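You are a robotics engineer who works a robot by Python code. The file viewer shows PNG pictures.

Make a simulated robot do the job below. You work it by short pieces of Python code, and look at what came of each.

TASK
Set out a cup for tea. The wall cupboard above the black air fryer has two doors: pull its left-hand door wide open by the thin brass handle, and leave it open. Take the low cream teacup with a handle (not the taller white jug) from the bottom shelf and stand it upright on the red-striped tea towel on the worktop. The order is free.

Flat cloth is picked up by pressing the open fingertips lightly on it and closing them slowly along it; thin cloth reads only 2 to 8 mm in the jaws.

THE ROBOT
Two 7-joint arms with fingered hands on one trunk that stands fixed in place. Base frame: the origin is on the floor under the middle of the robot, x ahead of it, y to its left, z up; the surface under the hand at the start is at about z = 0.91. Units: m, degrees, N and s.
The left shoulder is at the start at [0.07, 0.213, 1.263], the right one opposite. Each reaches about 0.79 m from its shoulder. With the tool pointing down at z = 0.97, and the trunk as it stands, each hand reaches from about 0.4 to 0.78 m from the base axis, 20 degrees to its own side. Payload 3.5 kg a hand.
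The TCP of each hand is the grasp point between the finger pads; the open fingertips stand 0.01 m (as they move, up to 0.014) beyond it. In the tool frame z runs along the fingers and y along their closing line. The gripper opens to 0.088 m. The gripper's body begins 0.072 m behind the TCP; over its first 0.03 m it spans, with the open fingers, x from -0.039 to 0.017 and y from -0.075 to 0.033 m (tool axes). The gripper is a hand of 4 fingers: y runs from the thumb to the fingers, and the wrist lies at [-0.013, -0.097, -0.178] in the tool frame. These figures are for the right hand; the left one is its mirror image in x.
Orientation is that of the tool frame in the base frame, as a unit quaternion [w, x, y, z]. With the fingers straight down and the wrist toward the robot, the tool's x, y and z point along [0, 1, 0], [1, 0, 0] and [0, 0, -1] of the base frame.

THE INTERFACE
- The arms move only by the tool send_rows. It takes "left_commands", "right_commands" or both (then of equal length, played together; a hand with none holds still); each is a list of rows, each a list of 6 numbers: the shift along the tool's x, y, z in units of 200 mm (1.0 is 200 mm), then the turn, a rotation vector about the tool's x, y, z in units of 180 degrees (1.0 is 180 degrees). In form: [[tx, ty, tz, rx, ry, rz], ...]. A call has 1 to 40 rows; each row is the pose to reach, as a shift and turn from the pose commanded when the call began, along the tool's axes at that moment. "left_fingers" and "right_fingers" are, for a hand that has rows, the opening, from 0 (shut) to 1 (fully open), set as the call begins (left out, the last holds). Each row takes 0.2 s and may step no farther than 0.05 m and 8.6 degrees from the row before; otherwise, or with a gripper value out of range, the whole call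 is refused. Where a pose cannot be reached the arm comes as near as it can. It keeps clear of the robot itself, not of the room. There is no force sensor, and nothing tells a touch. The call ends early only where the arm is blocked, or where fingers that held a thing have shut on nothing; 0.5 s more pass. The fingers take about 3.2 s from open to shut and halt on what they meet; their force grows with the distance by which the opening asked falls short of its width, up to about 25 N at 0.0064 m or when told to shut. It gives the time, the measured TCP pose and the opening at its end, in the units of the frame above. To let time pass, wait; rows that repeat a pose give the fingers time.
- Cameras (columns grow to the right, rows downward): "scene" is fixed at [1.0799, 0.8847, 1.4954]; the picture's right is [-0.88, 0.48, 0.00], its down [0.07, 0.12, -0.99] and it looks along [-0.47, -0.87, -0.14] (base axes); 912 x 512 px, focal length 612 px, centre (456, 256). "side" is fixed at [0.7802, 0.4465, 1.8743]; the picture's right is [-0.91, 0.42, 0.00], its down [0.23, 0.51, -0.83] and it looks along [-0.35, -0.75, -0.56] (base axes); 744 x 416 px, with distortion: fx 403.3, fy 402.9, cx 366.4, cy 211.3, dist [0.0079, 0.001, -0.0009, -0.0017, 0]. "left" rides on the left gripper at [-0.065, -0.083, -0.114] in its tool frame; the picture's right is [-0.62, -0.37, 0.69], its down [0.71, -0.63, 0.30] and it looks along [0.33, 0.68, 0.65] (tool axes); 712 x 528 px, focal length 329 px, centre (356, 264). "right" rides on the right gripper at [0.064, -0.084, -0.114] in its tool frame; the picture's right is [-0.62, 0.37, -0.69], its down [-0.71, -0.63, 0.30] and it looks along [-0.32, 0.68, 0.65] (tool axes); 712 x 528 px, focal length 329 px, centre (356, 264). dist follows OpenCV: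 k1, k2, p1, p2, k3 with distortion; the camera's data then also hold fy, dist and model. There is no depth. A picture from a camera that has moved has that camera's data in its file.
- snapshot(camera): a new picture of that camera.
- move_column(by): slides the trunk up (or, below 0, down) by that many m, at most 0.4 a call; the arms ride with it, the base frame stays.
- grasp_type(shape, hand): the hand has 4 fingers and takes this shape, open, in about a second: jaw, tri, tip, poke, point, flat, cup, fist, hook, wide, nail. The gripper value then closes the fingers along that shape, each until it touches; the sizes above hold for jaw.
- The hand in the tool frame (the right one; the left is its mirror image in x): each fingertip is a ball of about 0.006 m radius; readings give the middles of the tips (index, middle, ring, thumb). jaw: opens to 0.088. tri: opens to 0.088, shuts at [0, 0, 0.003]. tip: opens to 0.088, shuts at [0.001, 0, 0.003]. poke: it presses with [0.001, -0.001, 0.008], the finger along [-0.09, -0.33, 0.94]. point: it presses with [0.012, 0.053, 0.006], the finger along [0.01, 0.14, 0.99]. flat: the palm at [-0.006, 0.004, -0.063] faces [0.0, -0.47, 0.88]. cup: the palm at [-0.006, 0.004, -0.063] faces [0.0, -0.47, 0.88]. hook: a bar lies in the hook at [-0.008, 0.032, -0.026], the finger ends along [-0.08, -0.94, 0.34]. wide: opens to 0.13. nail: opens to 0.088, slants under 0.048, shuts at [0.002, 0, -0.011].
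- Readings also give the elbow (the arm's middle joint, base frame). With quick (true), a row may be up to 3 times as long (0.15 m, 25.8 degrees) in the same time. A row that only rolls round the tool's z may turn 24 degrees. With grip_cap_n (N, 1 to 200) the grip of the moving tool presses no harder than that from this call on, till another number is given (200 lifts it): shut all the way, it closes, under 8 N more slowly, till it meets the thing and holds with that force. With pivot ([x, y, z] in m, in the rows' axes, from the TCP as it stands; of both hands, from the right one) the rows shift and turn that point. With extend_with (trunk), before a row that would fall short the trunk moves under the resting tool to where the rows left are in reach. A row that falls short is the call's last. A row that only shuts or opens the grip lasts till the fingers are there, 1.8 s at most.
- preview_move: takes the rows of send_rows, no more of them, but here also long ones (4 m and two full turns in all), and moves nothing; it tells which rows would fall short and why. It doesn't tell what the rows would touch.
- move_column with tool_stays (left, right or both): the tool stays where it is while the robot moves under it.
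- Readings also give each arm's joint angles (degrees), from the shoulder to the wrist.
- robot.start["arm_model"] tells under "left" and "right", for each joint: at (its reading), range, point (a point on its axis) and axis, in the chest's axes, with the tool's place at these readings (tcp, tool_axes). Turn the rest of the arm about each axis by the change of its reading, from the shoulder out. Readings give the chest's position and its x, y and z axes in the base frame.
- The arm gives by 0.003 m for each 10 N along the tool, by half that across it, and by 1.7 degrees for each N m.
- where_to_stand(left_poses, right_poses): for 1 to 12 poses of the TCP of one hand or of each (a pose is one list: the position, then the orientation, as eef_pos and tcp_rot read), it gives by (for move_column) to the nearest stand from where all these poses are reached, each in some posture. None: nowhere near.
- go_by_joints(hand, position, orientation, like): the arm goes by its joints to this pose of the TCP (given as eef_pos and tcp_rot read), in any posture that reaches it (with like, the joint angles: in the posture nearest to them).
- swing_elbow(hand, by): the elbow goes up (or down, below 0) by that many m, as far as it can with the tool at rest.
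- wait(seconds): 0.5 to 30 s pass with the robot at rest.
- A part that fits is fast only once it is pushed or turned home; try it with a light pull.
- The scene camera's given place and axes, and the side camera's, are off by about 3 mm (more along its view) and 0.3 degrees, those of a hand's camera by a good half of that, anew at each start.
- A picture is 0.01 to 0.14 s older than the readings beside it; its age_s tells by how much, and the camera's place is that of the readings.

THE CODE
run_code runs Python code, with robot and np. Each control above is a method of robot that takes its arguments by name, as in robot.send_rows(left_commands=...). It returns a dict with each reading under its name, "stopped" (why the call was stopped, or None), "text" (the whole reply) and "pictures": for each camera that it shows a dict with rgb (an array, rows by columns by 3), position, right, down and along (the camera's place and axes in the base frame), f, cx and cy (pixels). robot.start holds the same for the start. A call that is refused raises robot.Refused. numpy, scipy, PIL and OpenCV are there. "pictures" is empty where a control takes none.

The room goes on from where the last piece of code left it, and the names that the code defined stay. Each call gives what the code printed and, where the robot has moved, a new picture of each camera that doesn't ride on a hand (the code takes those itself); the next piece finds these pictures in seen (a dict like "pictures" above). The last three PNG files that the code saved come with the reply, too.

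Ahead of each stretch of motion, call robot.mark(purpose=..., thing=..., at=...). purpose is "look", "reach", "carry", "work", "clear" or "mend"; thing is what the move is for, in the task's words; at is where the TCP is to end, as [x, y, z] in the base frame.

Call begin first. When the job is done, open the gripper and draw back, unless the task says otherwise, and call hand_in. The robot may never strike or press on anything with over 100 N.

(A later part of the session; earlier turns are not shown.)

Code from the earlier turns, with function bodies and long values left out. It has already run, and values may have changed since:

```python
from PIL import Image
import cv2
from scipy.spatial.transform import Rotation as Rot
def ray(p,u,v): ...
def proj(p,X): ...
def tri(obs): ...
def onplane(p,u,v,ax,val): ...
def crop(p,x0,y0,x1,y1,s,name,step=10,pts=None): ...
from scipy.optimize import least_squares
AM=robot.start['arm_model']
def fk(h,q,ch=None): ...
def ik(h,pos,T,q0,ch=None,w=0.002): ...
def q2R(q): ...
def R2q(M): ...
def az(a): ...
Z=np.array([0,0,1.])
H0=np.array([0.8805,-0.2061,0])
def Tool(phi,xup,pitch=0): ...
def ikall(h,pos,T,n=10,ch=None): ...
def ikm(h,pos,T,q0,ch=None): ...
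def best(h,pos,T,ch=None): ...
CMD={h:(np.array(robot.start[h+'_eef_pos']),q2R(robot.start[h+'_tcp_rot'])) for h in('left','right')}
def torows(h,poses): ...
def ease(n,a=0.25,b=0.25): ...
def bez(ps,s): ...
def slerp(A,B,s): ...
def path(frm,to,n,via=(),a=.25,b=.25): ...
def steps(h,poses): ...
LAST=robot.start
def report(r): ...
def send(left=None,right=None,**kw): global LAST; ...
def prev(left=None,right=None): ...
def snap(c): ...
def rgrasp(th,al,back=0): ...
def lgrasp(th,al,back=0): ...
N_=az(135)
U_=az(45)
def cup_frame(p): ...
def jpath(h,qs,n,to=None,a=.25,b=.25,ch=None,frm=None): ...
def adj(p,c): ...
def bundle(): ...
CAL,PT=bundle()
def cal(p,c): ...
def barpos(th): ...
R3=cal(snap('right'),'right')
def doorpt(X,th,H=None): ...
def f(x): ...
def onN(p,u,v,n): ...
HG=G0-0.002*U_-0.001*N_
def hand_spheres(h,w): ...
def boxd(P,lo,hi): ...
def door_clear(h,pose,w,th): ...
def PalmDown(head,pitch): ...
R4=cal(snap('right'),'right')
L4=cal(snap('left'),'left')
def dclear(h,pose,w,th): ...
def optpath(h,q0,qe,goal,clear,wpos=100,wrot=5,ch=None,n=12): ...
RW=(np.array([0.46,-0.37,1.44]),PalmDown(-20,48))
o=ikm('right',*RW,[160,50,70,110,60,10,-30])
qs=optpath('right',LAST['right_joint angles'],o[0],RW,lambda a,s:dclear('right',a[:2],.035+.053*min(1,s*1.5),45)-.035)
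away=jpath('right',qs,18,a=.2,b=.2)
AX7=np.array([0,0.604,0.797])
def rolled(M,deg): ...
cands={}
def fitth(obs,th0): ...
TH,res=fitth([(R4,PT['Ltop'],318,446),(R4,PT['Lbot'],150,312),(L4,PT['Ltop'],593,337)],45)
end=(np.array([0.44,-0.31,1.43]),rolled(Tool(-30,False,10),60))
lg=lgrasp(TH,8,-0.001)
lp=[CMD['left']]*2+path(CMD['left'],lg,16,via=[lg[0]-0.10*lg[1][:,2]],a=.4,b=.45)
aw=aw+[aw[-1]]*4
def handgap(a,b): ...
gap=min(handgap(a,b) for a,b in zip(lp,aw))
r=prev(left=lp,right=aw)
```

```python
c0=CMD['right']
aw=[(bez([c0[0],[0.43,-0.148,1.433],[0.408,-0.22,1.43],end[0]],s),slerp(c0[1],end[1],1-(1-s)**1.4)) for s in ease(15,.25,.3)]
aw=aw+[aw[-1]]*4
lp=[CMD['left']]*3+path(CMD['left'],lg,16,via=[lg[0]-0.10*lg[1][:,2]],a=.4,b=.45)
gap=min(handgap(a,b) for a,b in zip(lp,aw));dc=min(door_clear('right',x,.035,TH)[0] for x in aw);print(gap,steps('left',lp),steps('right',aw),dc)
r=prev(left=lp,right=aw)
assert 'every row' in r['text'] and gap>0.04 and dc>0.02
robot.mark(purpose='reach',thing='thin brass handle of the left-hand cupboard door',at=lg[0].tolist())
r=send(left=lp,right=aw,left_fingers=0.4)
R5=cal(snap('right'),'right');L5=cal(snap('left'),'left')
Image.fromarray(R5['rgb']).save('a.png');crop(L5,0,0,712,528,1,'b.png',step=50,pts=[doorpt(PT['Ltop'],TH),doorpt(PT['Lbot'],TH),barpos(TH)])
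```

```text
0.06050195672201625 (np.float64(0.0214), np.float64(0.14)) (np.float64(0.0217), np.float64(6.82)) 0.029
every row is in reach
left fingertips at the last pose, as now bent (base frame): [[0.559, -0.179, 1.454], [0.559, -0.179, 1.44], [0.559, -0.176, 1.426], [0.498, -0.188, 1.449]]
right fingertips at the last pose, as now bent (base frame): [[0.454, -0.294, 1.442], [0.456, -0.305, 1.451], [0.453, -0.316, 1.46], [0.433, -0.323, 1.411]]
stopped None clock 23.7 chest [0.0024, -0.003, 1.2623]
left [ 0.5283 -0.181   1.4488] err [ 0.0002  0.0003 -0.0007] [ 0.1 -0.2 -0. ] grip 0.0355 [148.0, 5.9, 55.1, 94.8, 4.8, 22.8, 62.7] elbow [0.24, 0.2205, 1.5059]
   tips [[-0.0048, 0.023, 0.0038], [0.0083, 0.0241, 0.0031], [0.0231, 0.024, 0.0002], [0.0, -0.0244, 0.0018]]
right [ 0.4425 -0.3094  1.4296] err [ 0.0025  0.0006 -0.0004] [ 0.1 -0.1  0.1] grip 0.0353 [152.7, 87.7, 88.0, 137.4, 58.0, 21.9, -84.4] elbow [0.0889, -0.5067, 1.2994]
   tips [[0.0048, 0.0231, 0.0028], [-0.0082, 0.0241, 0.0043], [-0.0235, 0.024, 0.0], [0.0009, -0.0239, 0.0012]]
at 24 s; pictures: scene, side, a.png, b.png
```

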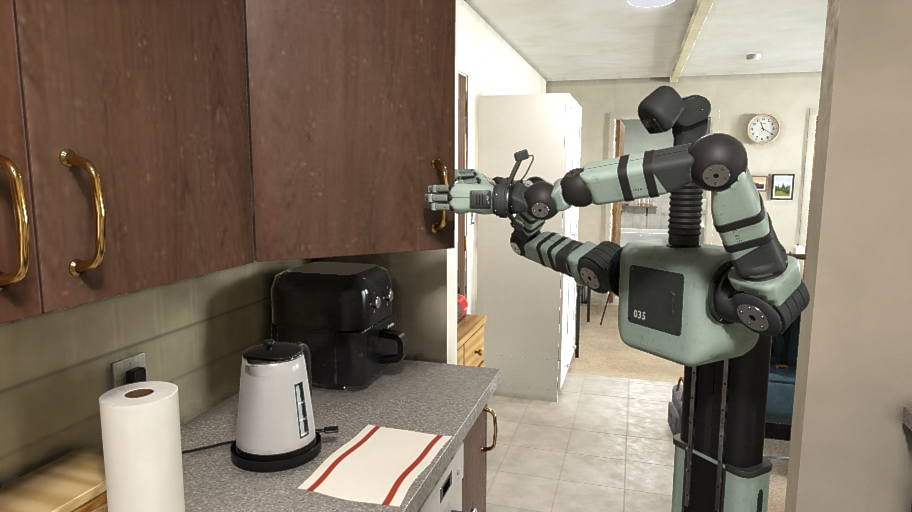

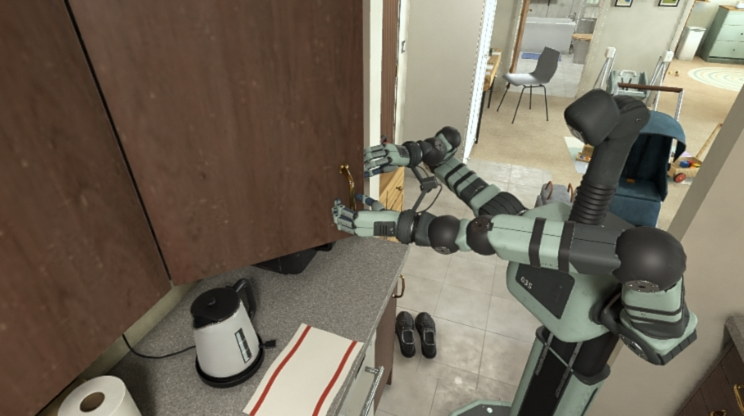

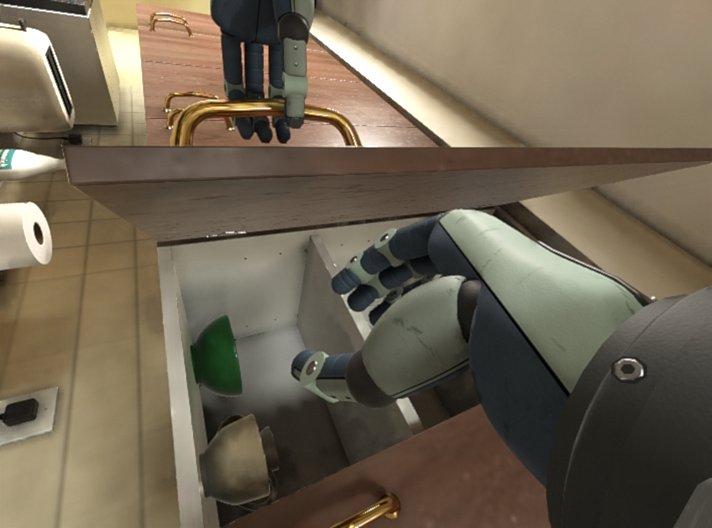

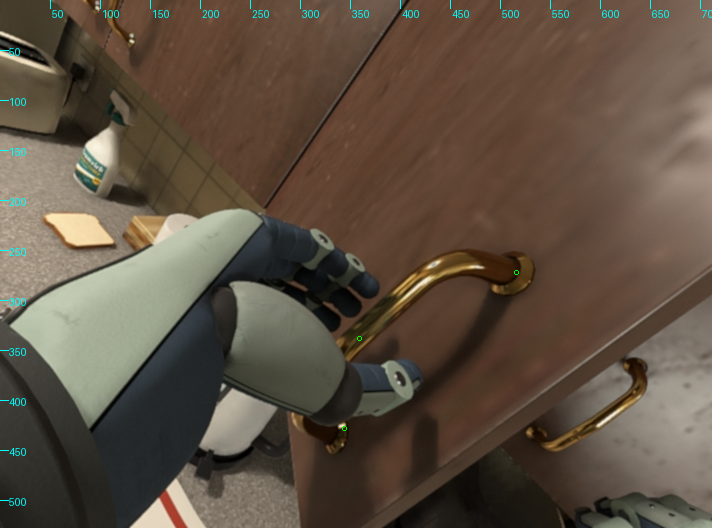

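```python
arc=[lgrasp(TH+(88.5-TH)*s,8+(34-8)*s,-0.001) for s in ease(20,.3,.35)]
ext=[lgrasp(88.5+6*s,34+6*s,-0.001) for s in ease(5,.4,.5)]
r=robot.preview_move(left_commands=torows('left',arc+ext));print(r['text'][:200],steps('left',arc))
assert 'every row' in r['text']
r=send(left=[CMD['left']],left_fingers=0.0,grip_cap_n=15)
robot.mark(purpose='work',thing='left-hand cupboard door, by its brass handle',at=arc[-1][0].tolist())
r=send(left=arc)
R6=cal(snap('right'),'right');L6=cal(snap('left'),'left')
Image.fromarray(R6['rgb']).rotate(90,expand=True).resize((1056,1424),Image.LANCZOS).save('a.png');crop(L6,0,0,712,528,2,'b.png',step=50,pts=[doorpt(PT[k],t) for k in('Ltop','Lbot') for t in(88,90,92)])
```

```text
every row is in reach
left fingertips at the last pose, as now bent (base frame): [[0.704, 0.069, 1.454], [0.705, 0.068, 1.44], [0.705, 0.071, 1.426], [0.658, 0.077, 1.449]] (np.float64(0.0201), np.float64(1.35))
stopped None clock 26.2 chest [0.002, -0.0035, 1.2623]
left [ 0.5294 -0.1803  1.4489] err [ 0.0013  0.001  -0.0006] [ 0.1 -0.2  0. ] grip 0.0005 [148.1, 5.9, 55.1, 94.8, 4.9, 22.7, 62.8] elbow [0.24, 0.2205, 1.5059]
   tips [[-0.0071, 0.0021, 0.0018], [0.0098, 0.0022, 0.0015], [0.0222, -0.0018, -0.0006], [-0.0006, -0.0003, 0.0006]]
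right [ 0.4402 -0.3104  1.4301] err [ 0.0002 -0.0004  0.0001] [ 0.1 -0.1  0.1] grip 0.0353 [152.7, 87.8, 88.0, 137.4, 58.0, 21.9, -84.4] elbow [0.0889, -0.5067, 1.2994]
   tips [[0.0048, 0.0231, 0.0028], [-0.0082, 0.0241, 0.0043], [-0.0235, 0.024, 0.0], [0.0009, -0.0239, 0.0012]]
stopped None clock 30.8 chest [0.0036, -0.0014, 1.2612]
left [0.6515 0.052  1.4474] err [-0.0001 -0.0009 -0.0021] [0.5 0.1 0. ] grip 0.0003 [122.7, 27.2, 49.7, 55.0, -31.6, -34.4, 46.1] elbow [0.3085, 0.3256, 1.3921]
   tips [[-0.0056, 0.0026, 0.0034], [0.0091, 0.0028, 0.0022], [0.0214, -0.0011, 0.0005], [0.0011, 0.0006, -0.0013]]
right [ 0.4411 -0.3106  1.4295] err [ 0.0011 -0.0006 -0.0005] [ 0.1 -0.1  0.1] grip 0.0353 [153.0, 88.1, 88.2, 137.6, 58.3, 21.6, -84.3] elbow [0.0869, -0.5067, 1.2982]
   tips [[0.0048, 0.0231, 0.0028], [-0.0082, 0.0241, 0.0043], [-0.0235, 0.024, 0.0], [0.0009, -0.0239, 0.0012]]
at 31 s; pictures: scene, side, a.png, b.png
```

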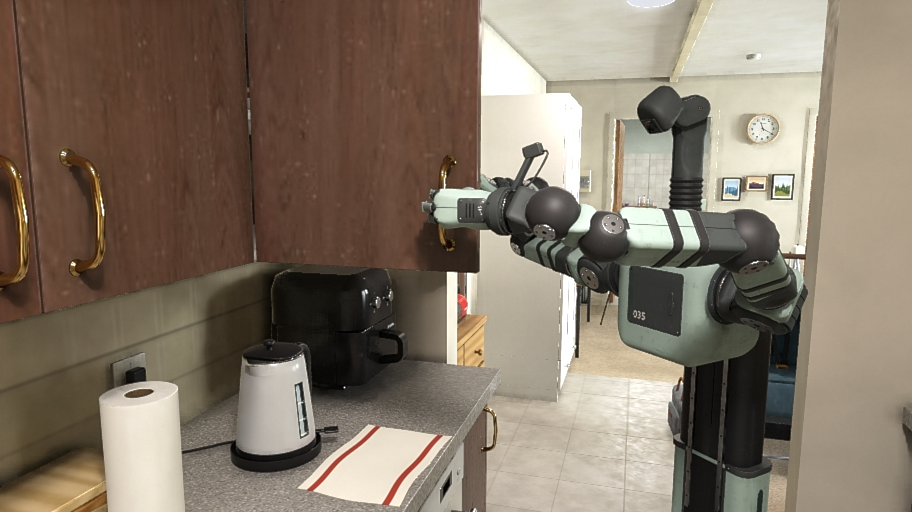

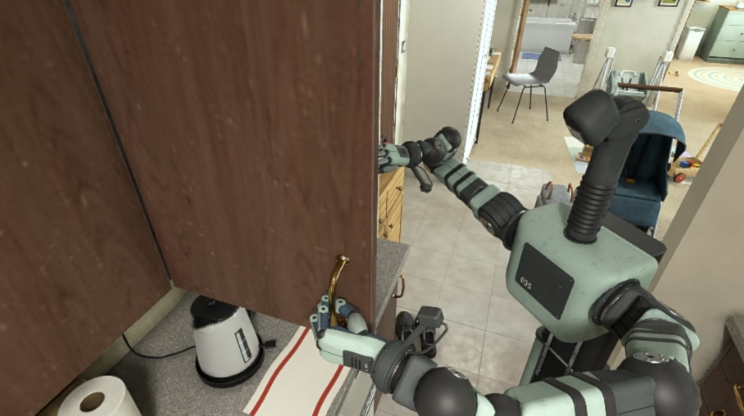

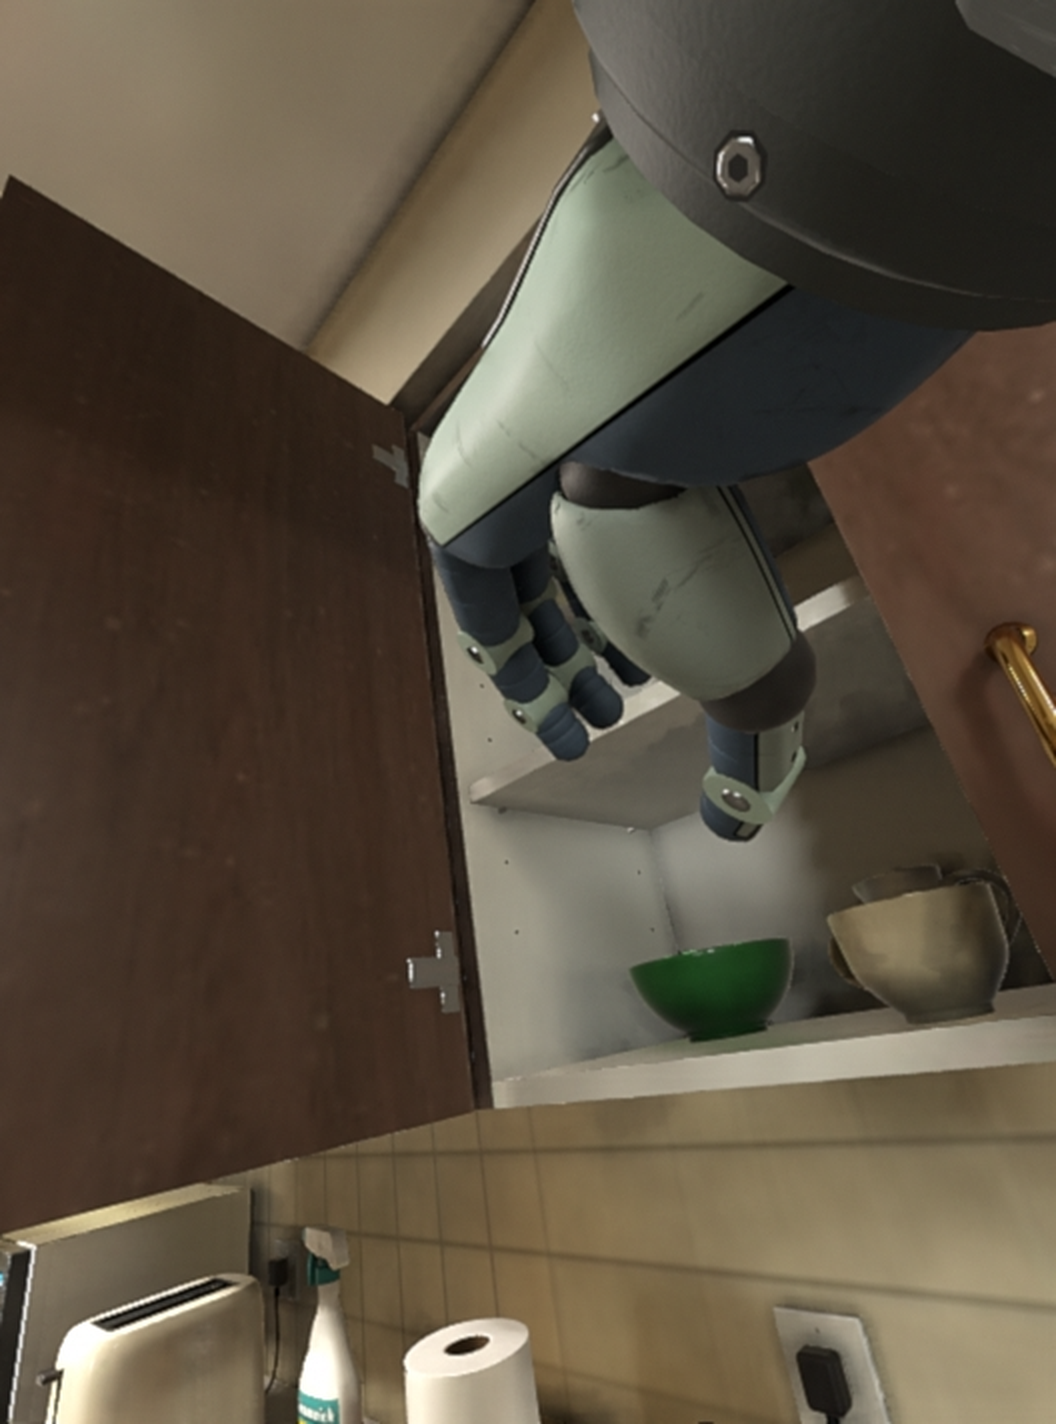

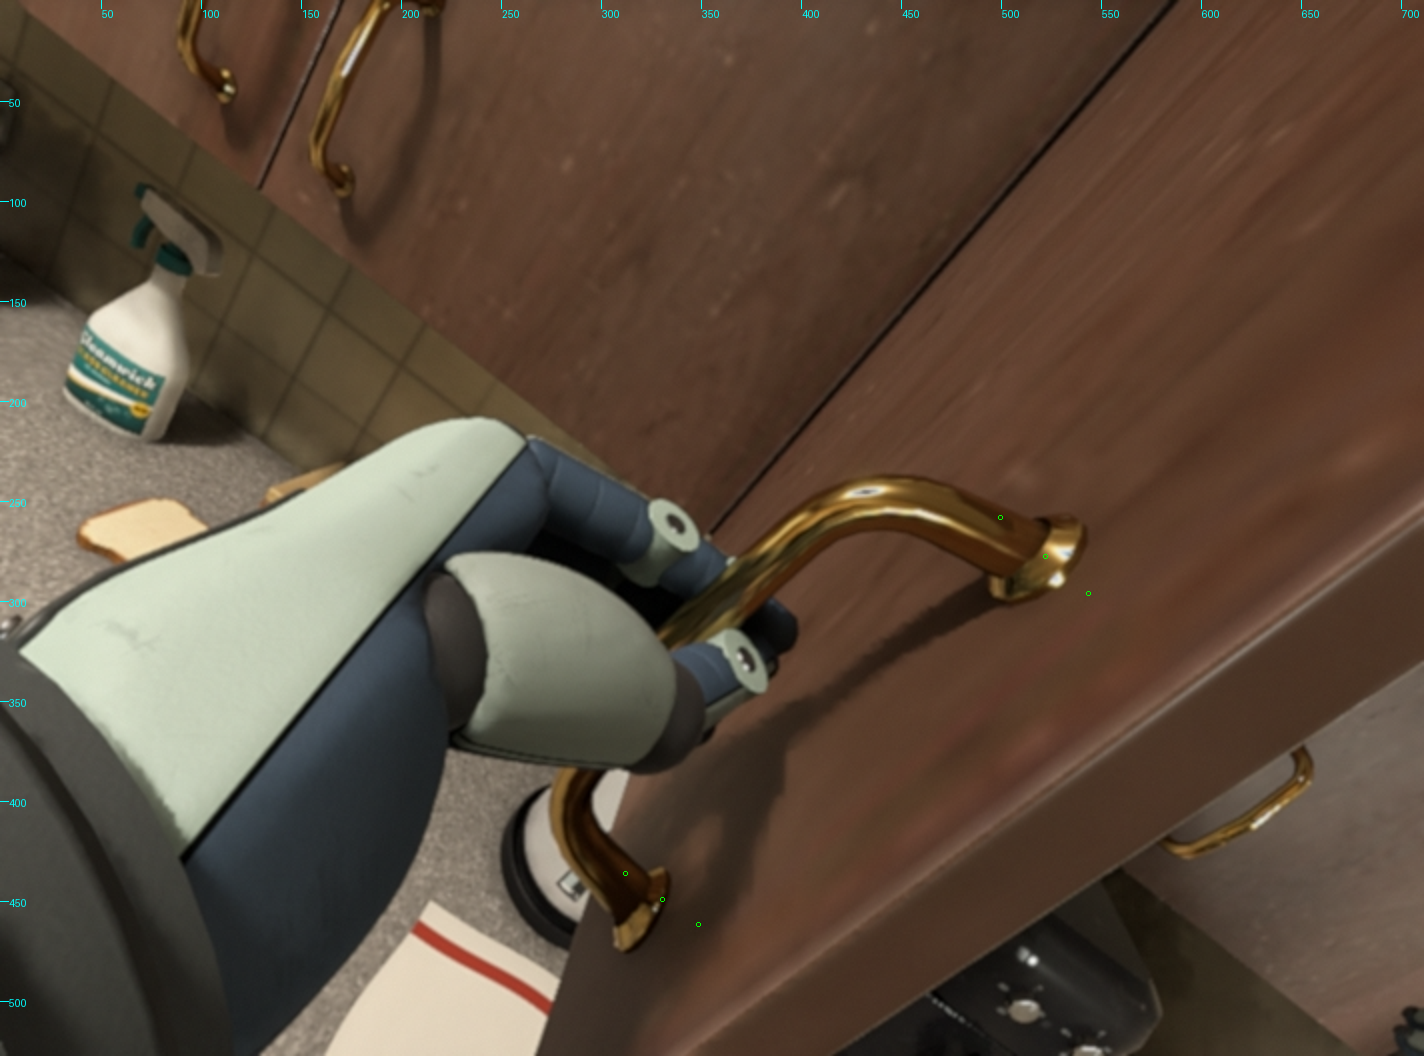

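```python
print(fitth([(L6,PT['Ltop'],519,279),(L6,PT['Lbot'],321,454)],90))
def gam(p,g=0.6):
    q=dict(p);q['rgb']=(255*(p['rgb']/255.)**g).astype(np.uint8);return q
def avg(c,n=6):
    ps=[snap(c) for i in range(n)];q=cal(ps[0],c);q['rgb']=np.mean([p['rgb'] for p in ps],0).astype(np.uint8);return q
def virt(p,target,f=1600,W=1000,Hh=800,g=0.65):
    a=np.array(target)-p['position'];a/=np.linalg.norm(a);rr=np.cross(a,Z);rr/=np.linalg.norm(rr);dd=np.cross(a,rr)
    u,v=np.meshgrid(np.arange(W),np.arange(Hh));d=((u-W/2)/f)[...,None]*rr+((v-Hh/2)/f)[...,None]*dd+a
    z=d@p['along'];mx=p['cx']+p['f']*(d@p['right'])/z;my=p['cy']+p['f']*(d@p['down'])/z
    im=cv2.remap(gam(p,g)['rgb'],mx.astype(np.float32),my.astype(np.float32),cv2.INTER_CUBIC)
    return dict(rgb=im,position=p['position'],right=rr,down=dd,along=a,f=f,cx=W/2,cy=Hh/2)
def show(v,name,pts=None): crop(v,0,0,v['rgb'].shape[1],v['rgb'].shape[0],1,name,step=50,pts=pts)
R6=avg('right')
Cg=np.array([0.70,-0.505,1.385])
v6=virt(R6,Cg,1800);v3=virt(R3,Cg,1800);v4=virt(R4,Cg,1800)
show(v6,'a.png');show(v3,'b.png');show(v4,'c.png')
for v in(v6,v3,v4): print(v['position'].round(3),cup_frame(v['position']).round(3))
```

```text
(np.float64(90.29689263577303), array([-0.1, -1.8,  4.1, -4. ]))
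[ 0.297 -0.275  1.376] [-0.462  0.364  1.376]
[ 0.399 -0.138  1.37 ] [-0.293  0.389  1.37 ]
[ 0.359 -0.107  1.37 ] [-0.298  0.439  1.37 ]
at 31 s; pictures: a.png, b.png, c.png
```

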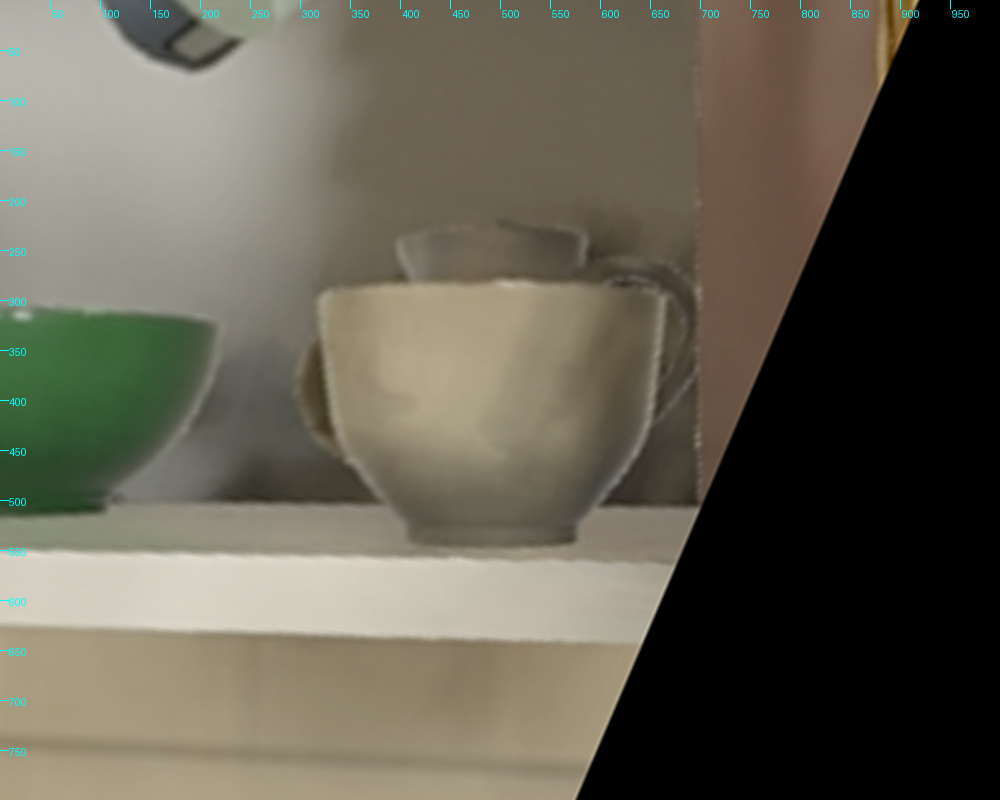

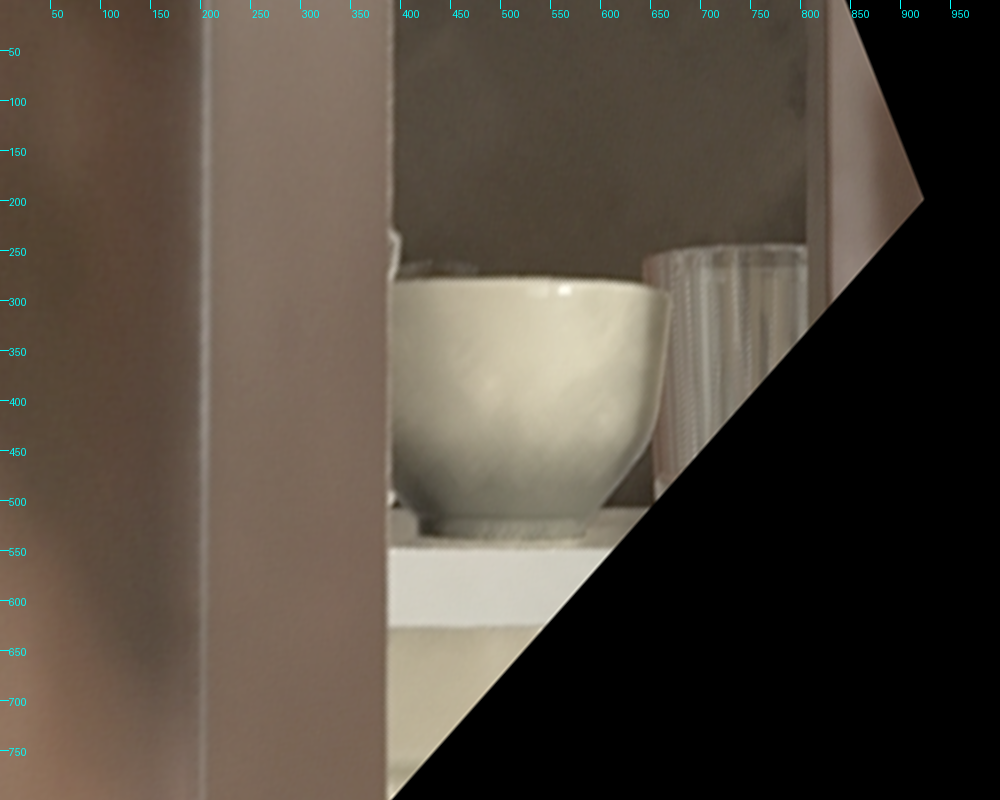

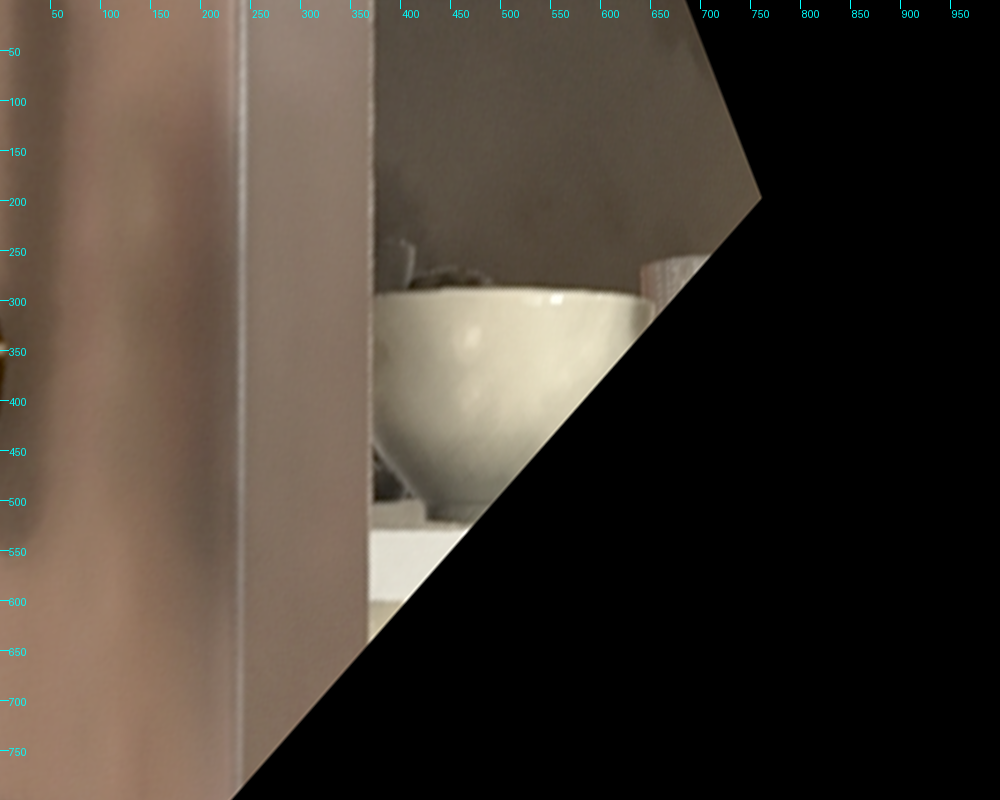

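```python
C,res=tri([(v6,492.5,541),(v3,502,535)]);print(C,res,cup_frame(C).round(4))
J,res=tri([(v6,587,233),(v3,400,233)]);print('jug right rim',J,res,cup_frame(J).round(3))
def atdepth(v,u,w,C):
    o,d=ray(v,u,w);e=(C-o)*[1,1,0];e/=np.linalg.norm(e);X=o+d*((C-o)@e)/(d@e);return (round(float((X-C)@np.cross(e,Z)),4),round(X[2],4))
for u,w in[(319,294),(666,294),(326,350),(661,350),(333,410),(653,410),(355,463),(632,463),(407,523),(578,523),(408,541),(577,541),(295,390),(315,340),(335,455)]: print(u,w,atdepth(v6,u,w,C))
print('v3',atdepth(v3,671,291,C))
print('door edge',cup_frame(onN(v6,697,300,0)).round(4),cup_frame(onN(v3,828,200,0)).round(4))
print('shelf',cup_frame(onN(v6,500,560,-.02)).round(4),cup_frame(onN(v6,500,639,-.02)).round(4))
for phi in(-45,-35,-25,-15):
  for pit in(0,-15,-30):
    T=Tool(phi,True,pit);pos=np.array([C[0],C[1],1.397])
    q,e,m,pts=best('right',pos,T);print(phi,pit,round(e,3),round(m),q.round(0),pts[3].round(2),pts[5].round(2))
```

```text
[ 0.6953 -0.5001  1.3494] [[-0.0, -1.3], [0.1, 1.3]] [-0.3388 -0.0769  1.3494]
jug right rim [ 0.8447 -0.6234  1.4504] [[-0.3, -4.8], [0.2, 4.7]] [-0.32 -0.27  1.45]
319 294 (-0.0441, np.float64(1.4118))
666 294 (0.0442, np.float64(1.4119))
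326 350 (-0.0423, np.float64(1.3976))
661 350 (0.0429, np.float64(1.3976))
333 410 (-0.0405, np.float64(1.3823))
653 410 (0.0408, np.float64(1.3823))
355 463 (-0.0349, np.float64(1.3689))
632 463 (0.0355, np.float64(1.3689))
407 523 (-0.0217, np.float64(1.3536))
578 523 (0.0217, np.float64(1.3536))
408 541 (-0.0214, np.float64(1.3491))
577 541 (0.0215, np.float64(1.3491))
295 390 (-0.0502, np.float64(1.3874))
315 340 (-0.0451, np.float64(1.4001))
335 455 (-0.04, np.float64(1.3709))
v3 (0.044, np.float64(1.4132))
door edge [-0.4035  0.      1.4035] [-0.4039 -0.      1.4269]
shelf [-0.3565 -0.02    1.3484] [-0.3565 -0.02    1.331 ]
-45 0 0.0 21 [102.  21.  92.  23.  -0.  85. -13.] [ 0.35 -0.29  1.32] [ 0.64 -0.31  1.38]
-45 -15 0.01 9 [108.   4. -76.  11.   0. -71. 151.] [ 0.35 -0.26  1.35] [ 0.63 -0.31  1.43]
-45 -30 0.033 9 [112.   5. -67.  11.  -0. -74. 137.] [ 0.34 -0.26  1.36] [ 0.62 -0.32  1.46]
-35 0 0.0 35 [108.  30.  89.  40.  40.  80.  23.] [ 0.33 -0.34  1.35] [ 0.61 -0.32  1.38]
-35 -15 0.0 31 [106.  27. 107.  33.  30.  83.  -7.] [ 0.33 -0.32  1.35] [ 0.61 -0.32  1.43]
-35 -30 0.009 9 [114.   6. -63.  11.  -0. -69. 131.] [ 0.34 -0.27  1.37] [ 0.61 -0.33  1.47]
-25 0 0.0 40 [109.  40.  89.  56.  40.  75.  23.] [ 0.3  -0.38  1.34] [ 0.58 -0.34  1.38]
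-25 -15 0.0 31 [111.  33.  99.  40.  53.  71.  14.] [ 0.31 -0.35  1.36] [ 0.58 -0.34  1.43]
-25 -30 0.0 25 [120.   2. -38.  27.  30. -50.  95.] [ 0.33 -0.24  1.39] [ 0.59 -0.34  1.48]
-15 0 0.0 42 [116.  47.  78.  65.  42.  63.  30.] [ 0.27 -0.41  1.36] [ 0.55 -0.36  1.38]
-15 -15 0.0 33 [137.  16.   9.  54.  50.   6.  74.] [ 0.29 -0.29  1.45] [ 0.55 -0.36  1.43]
-15 -30 0.0 32 [130.   9.  -8.  36.  45. -27.  68.] [ 0.31 -0.26  1.43] [ 0.57 -0.37  1.48]
at 31 s; pictures: none, as the robot has not moved
```

```python
def W(u,n,z): return H0+u*U_+n*N_+z*Z
ext=[lgrasp(88.5+3.5*s,34+1*s,-0.001) for s in ease(4,.4,.5)]
bp=barpos(93.5);Ml=ext[-1][1]
k1=(bp-Ml@[.008,0.001,-.011],Ml);Ml2=Tool(-45-93.5+44,False)
k2=(bp-Ml2@[.008,0.003,.04],Ml2)
k3=(np.array([0.56,0.27,1.40]),Tool(-55,False,-10))
lrel=path(ext[-1],k1,6,a=.4,b=0)+path(k1,k2,5,a=.5,b=0)
lret=path(k2,k3,11,via=[k2[0]-0.06*Ml2[:,2]+[-0.01,0,0]],a=0.05,b=.4)
r=robot.preview_move(left_commands=torows('left',ext+lrel+lret));print(r['text'][:300])
print([door_clear('left',x,.035,93.5) for x in lrel+lret])
PG=(W(-0.315,0.075,1.41),Tool(-38,True,-14))
GR=(np.array([C[0],C[1],1.399]),Tool(-35,True,-14))
q0=np.array(LAST['right_joint angles'])
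for qq in([140,20,20,80,50,20,70],[120,50,80,80,60,70,30]):
    qe,e,m,pts=ikm('right',*PG,qq);print(qe.round(),e,m,pts[3].round(2))
print('rot',np.degrees(Rot.from_matrix(CMD['right'][1].T@PG[1]).magnitude()))
rp=path(CMD['right'],PG,22,a=.2,b=.2)
q=q0
for x in rp[1::2]:
    q,e,a,pts=ik('right',*x,q);print(q.round(),round(e,4),pts[3].round(2))
r=robot.preview_move(right_commands=torows('right',rp+path(PG,GR,8)));print(r['text'][:300],steps('right',rp))
```

```text
every row is in reach
left fingertips at the last pose, as now bent (base frame): [[0.565, 0.269, 1.405], [0.563, 0.272, 1.39], [0.557, 0.273, 1.378], [0.56, 0.272, 1.399]]
[(np.float64(0.002), np.float64(0.013)), (np.float64(0.003), np.float64(0.013)), (np.float64(0.005), np.float64(0.013)), (np.float64(0.007), np.float64(0.012)), (np.float64(0.009), np.float64(0.011)), (np.float64(0.011), np.float64(0.01)), (np.float64(0.012), np.float64(0.012)), (np.float64(0.018), np.float64(0.009)), (np.float64(0.026), np.float64(0.011)), (np.float64(0.035), np.float64(0.019)), (np.float64(0.044), np.float64(0.031)), (np.float64(0.049), np.float64(0.041)), (np.float64(0.057), np.float64(0.055)), (np.float64(0.066), np.float64(0.071)), (np.float64(0.077), np.float64(0.089)), (np.float64(0.091), np.float64(0.109)), (np.float64(0.108), np.float64(0.131)), (np.float64(0.127), np.float64(0.156)), (np.float64(0.146), np.float64(0.178)), (np.float64(0.16), np.float64(0.194)), (np.float64(0.169), np.float64(0.204)), (np.float64(0.172), np.float64(0.207))]
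[139. -17. -10.  67.  70. -26. 103.] 8.310672589241809e-06 5.590288412502236 [ 0.28 -0.13  1.46]
[119.   0. 110.   2.  84.  94.  44.] 0.03712150025874076 1.4210854715202004e-14 [ 0.32 -0.19  1.41]
rot 137.10113151408018
[151.  88.  87. 138.  56.  26. -83.] 0.0 [ 0.09 -0.51  1.3 ]
[148.  88.  84. 139.  51.  39. -77.] 0.0 [ 0.09 -0.51  1.29]
[142.  84.  79. 140.  42.  58. -70.] 0.0 [ 0.11 -0.5   1.3 ]
[128.  79.  83. 137.  26.  76. -70.] 0.0001 [ 0.14 -0.5   1.31]
[124.  71.  81. 132.  22.  92. -60.] 0.0 [ 0.17 -0.48  1.33]
[118.  64.  82. 125.  13. 104. -55.] 0.0 [ 0.21 -0.46  1.33]
[113.  56.  84. 115.   4. 113. -51.] 0.0 [ 0.24 -0.44  1.33]
[107.  51.  92. 105.  -0. 115. -46.] 0.0069 [ 0.27 -0.43  1.32]
[101.  45. 102.  93.  -0. 115. -39.] 0.0166 [ 0.29 -0.4   1.31]
[ 99.  40. 108.  83.   0. 115. -34.] 0.0227 [ 0.31 -0.38  1.31]
[ 98.  38. 110.  79.   0. 115. -32.] 0.0246 [ 0.32 -0.37  1.31]
right hand would fall short: row 16, 17, 18, 19, 20, 21, 22, 23, 24, 25 (row 16: joint 6 at its end (1 is at the shoulder); short by 0.01 m and 9.0 degrees; another posture of the arm reaches the last pose; with extend_with the robot looks for a place from which the rows are in reach)
right fingerti (np.float64(0.0101), np.float64(7.79))
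at 31 s; pictures: scene, side
```

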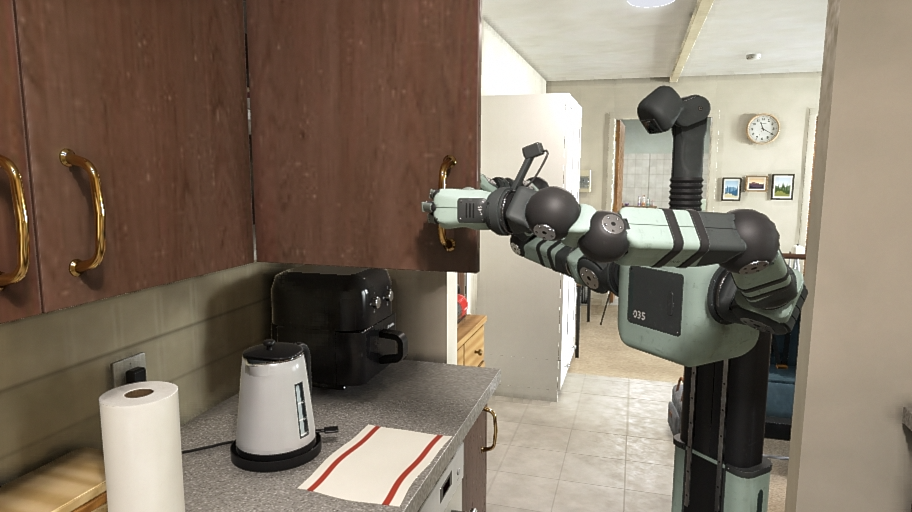

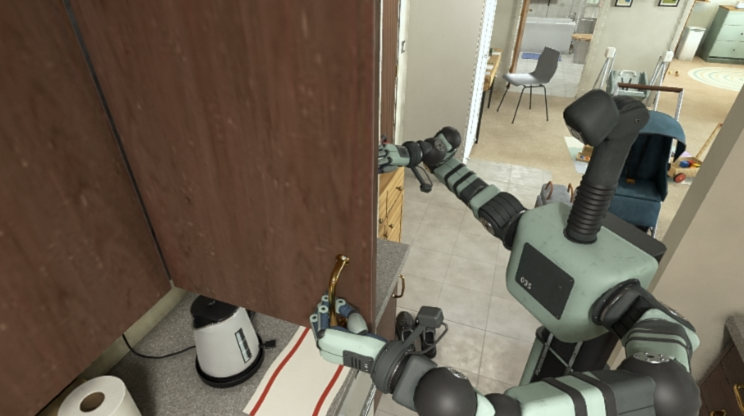

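```python
robot.mark(purpose='work',thing='left-hand cupboard door, by its brass handle',at=ext[-1][0].tolist())
r=send(left=ext)
robot.mark(purpose='reach',thing='low cream teacup',at=GR[0].tolist())
r=robot.grasp_type(shape='wide',hand='right');LAST=r;report(r)
R7=cal(snap('right'),'right');L7=cal(snap('left'),'left');D7=cal(snap('side'),'side')
crop(L7,0,0,712,528,2,'a.png',step=50,pts=[doorpt(PT[k],t) for k in('Ltop','Lbot') for t in(90,92,94)])
crop(R7,200,150,600,528,3,'b.png',step=20)
crop(D7,365,110,480,200,8,'c.png')
```

```text
stopped None clock 32.1 chest [0.0037, -0.0015, 1.2612]
left [0.6701 0.065  1.4479] err [ 0.0019 -0.0012 -0.0016] [ 0.   0.2 -0. ] grip 0.0003 [114.1, 22.7, 58.5, 37.4, -33.0, -47.4, 47.7] elbow [0.3317, 0.3024, 1.3658]
   tips [[-0.0063, 0.0037, 0.003], [0.0091, 0.0028, 0.0022], [0.0226, 0.0006, 0.0001], [0.0011, 0.0024, -0.0007]]
right [ 0.4409 -0.3108  1.4296] err [ 0.0009 -0.0008 -0.0004] [ 0.1 -0.1  0.1] grip 0.0353 [153.0, 88.1, 88.2, 137.6, 58.4, 21.6, -84.2] elbow [0.0877, -0.5042, 1.2994]
   tips [[0.0048, 0.0231, 0.0028], [-0.0082, 0.0241, 0.0043], [-0.0235, 0.024, 0.0], [0.0009, -0.0239, 0.0012]]
stopped None clock 33.0 chest [0.0036, -0.0015, 1.2612]
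left [0.6698 0.0651 1.4482] err [ 0.0016 -0.0011 -0.0013] [ 0.   0.1 -0.1] grip 0.0003 [114.1, 22.8, 58.5, 37.5, -33.1, -47.3, 47.6] elbow [0.3317, 0.3024, 1.3658]
   tips [[-0.0054, 0.0039, 0.0032], [0.0091, 0.0028, 0.0022], [0.0226, 0.0006, 0.0001], [0.0011, 0.0024, -0.0007]]
right [ 0.441  -0.3106  1.4295] err [ 0.001  -0.0006 -0.0005] [ 0.1 -0.1  0.1] grip 0.1276 [153.0, 88.1, 88.2, 137.6, 58.3, 21.6, -84.2] elbow [0.0877, -0.5042, 1.2994]
   tips [[0.0049, 0.0687, -0.0108], [-0.0087, 0.067, -0.0089], [-0.0228, 0.0681, -0.0115], [-0.0001, -0.0701, -0.0109]]
at 33 s; pictures: scene, side, a.png, b.png, c.png
```

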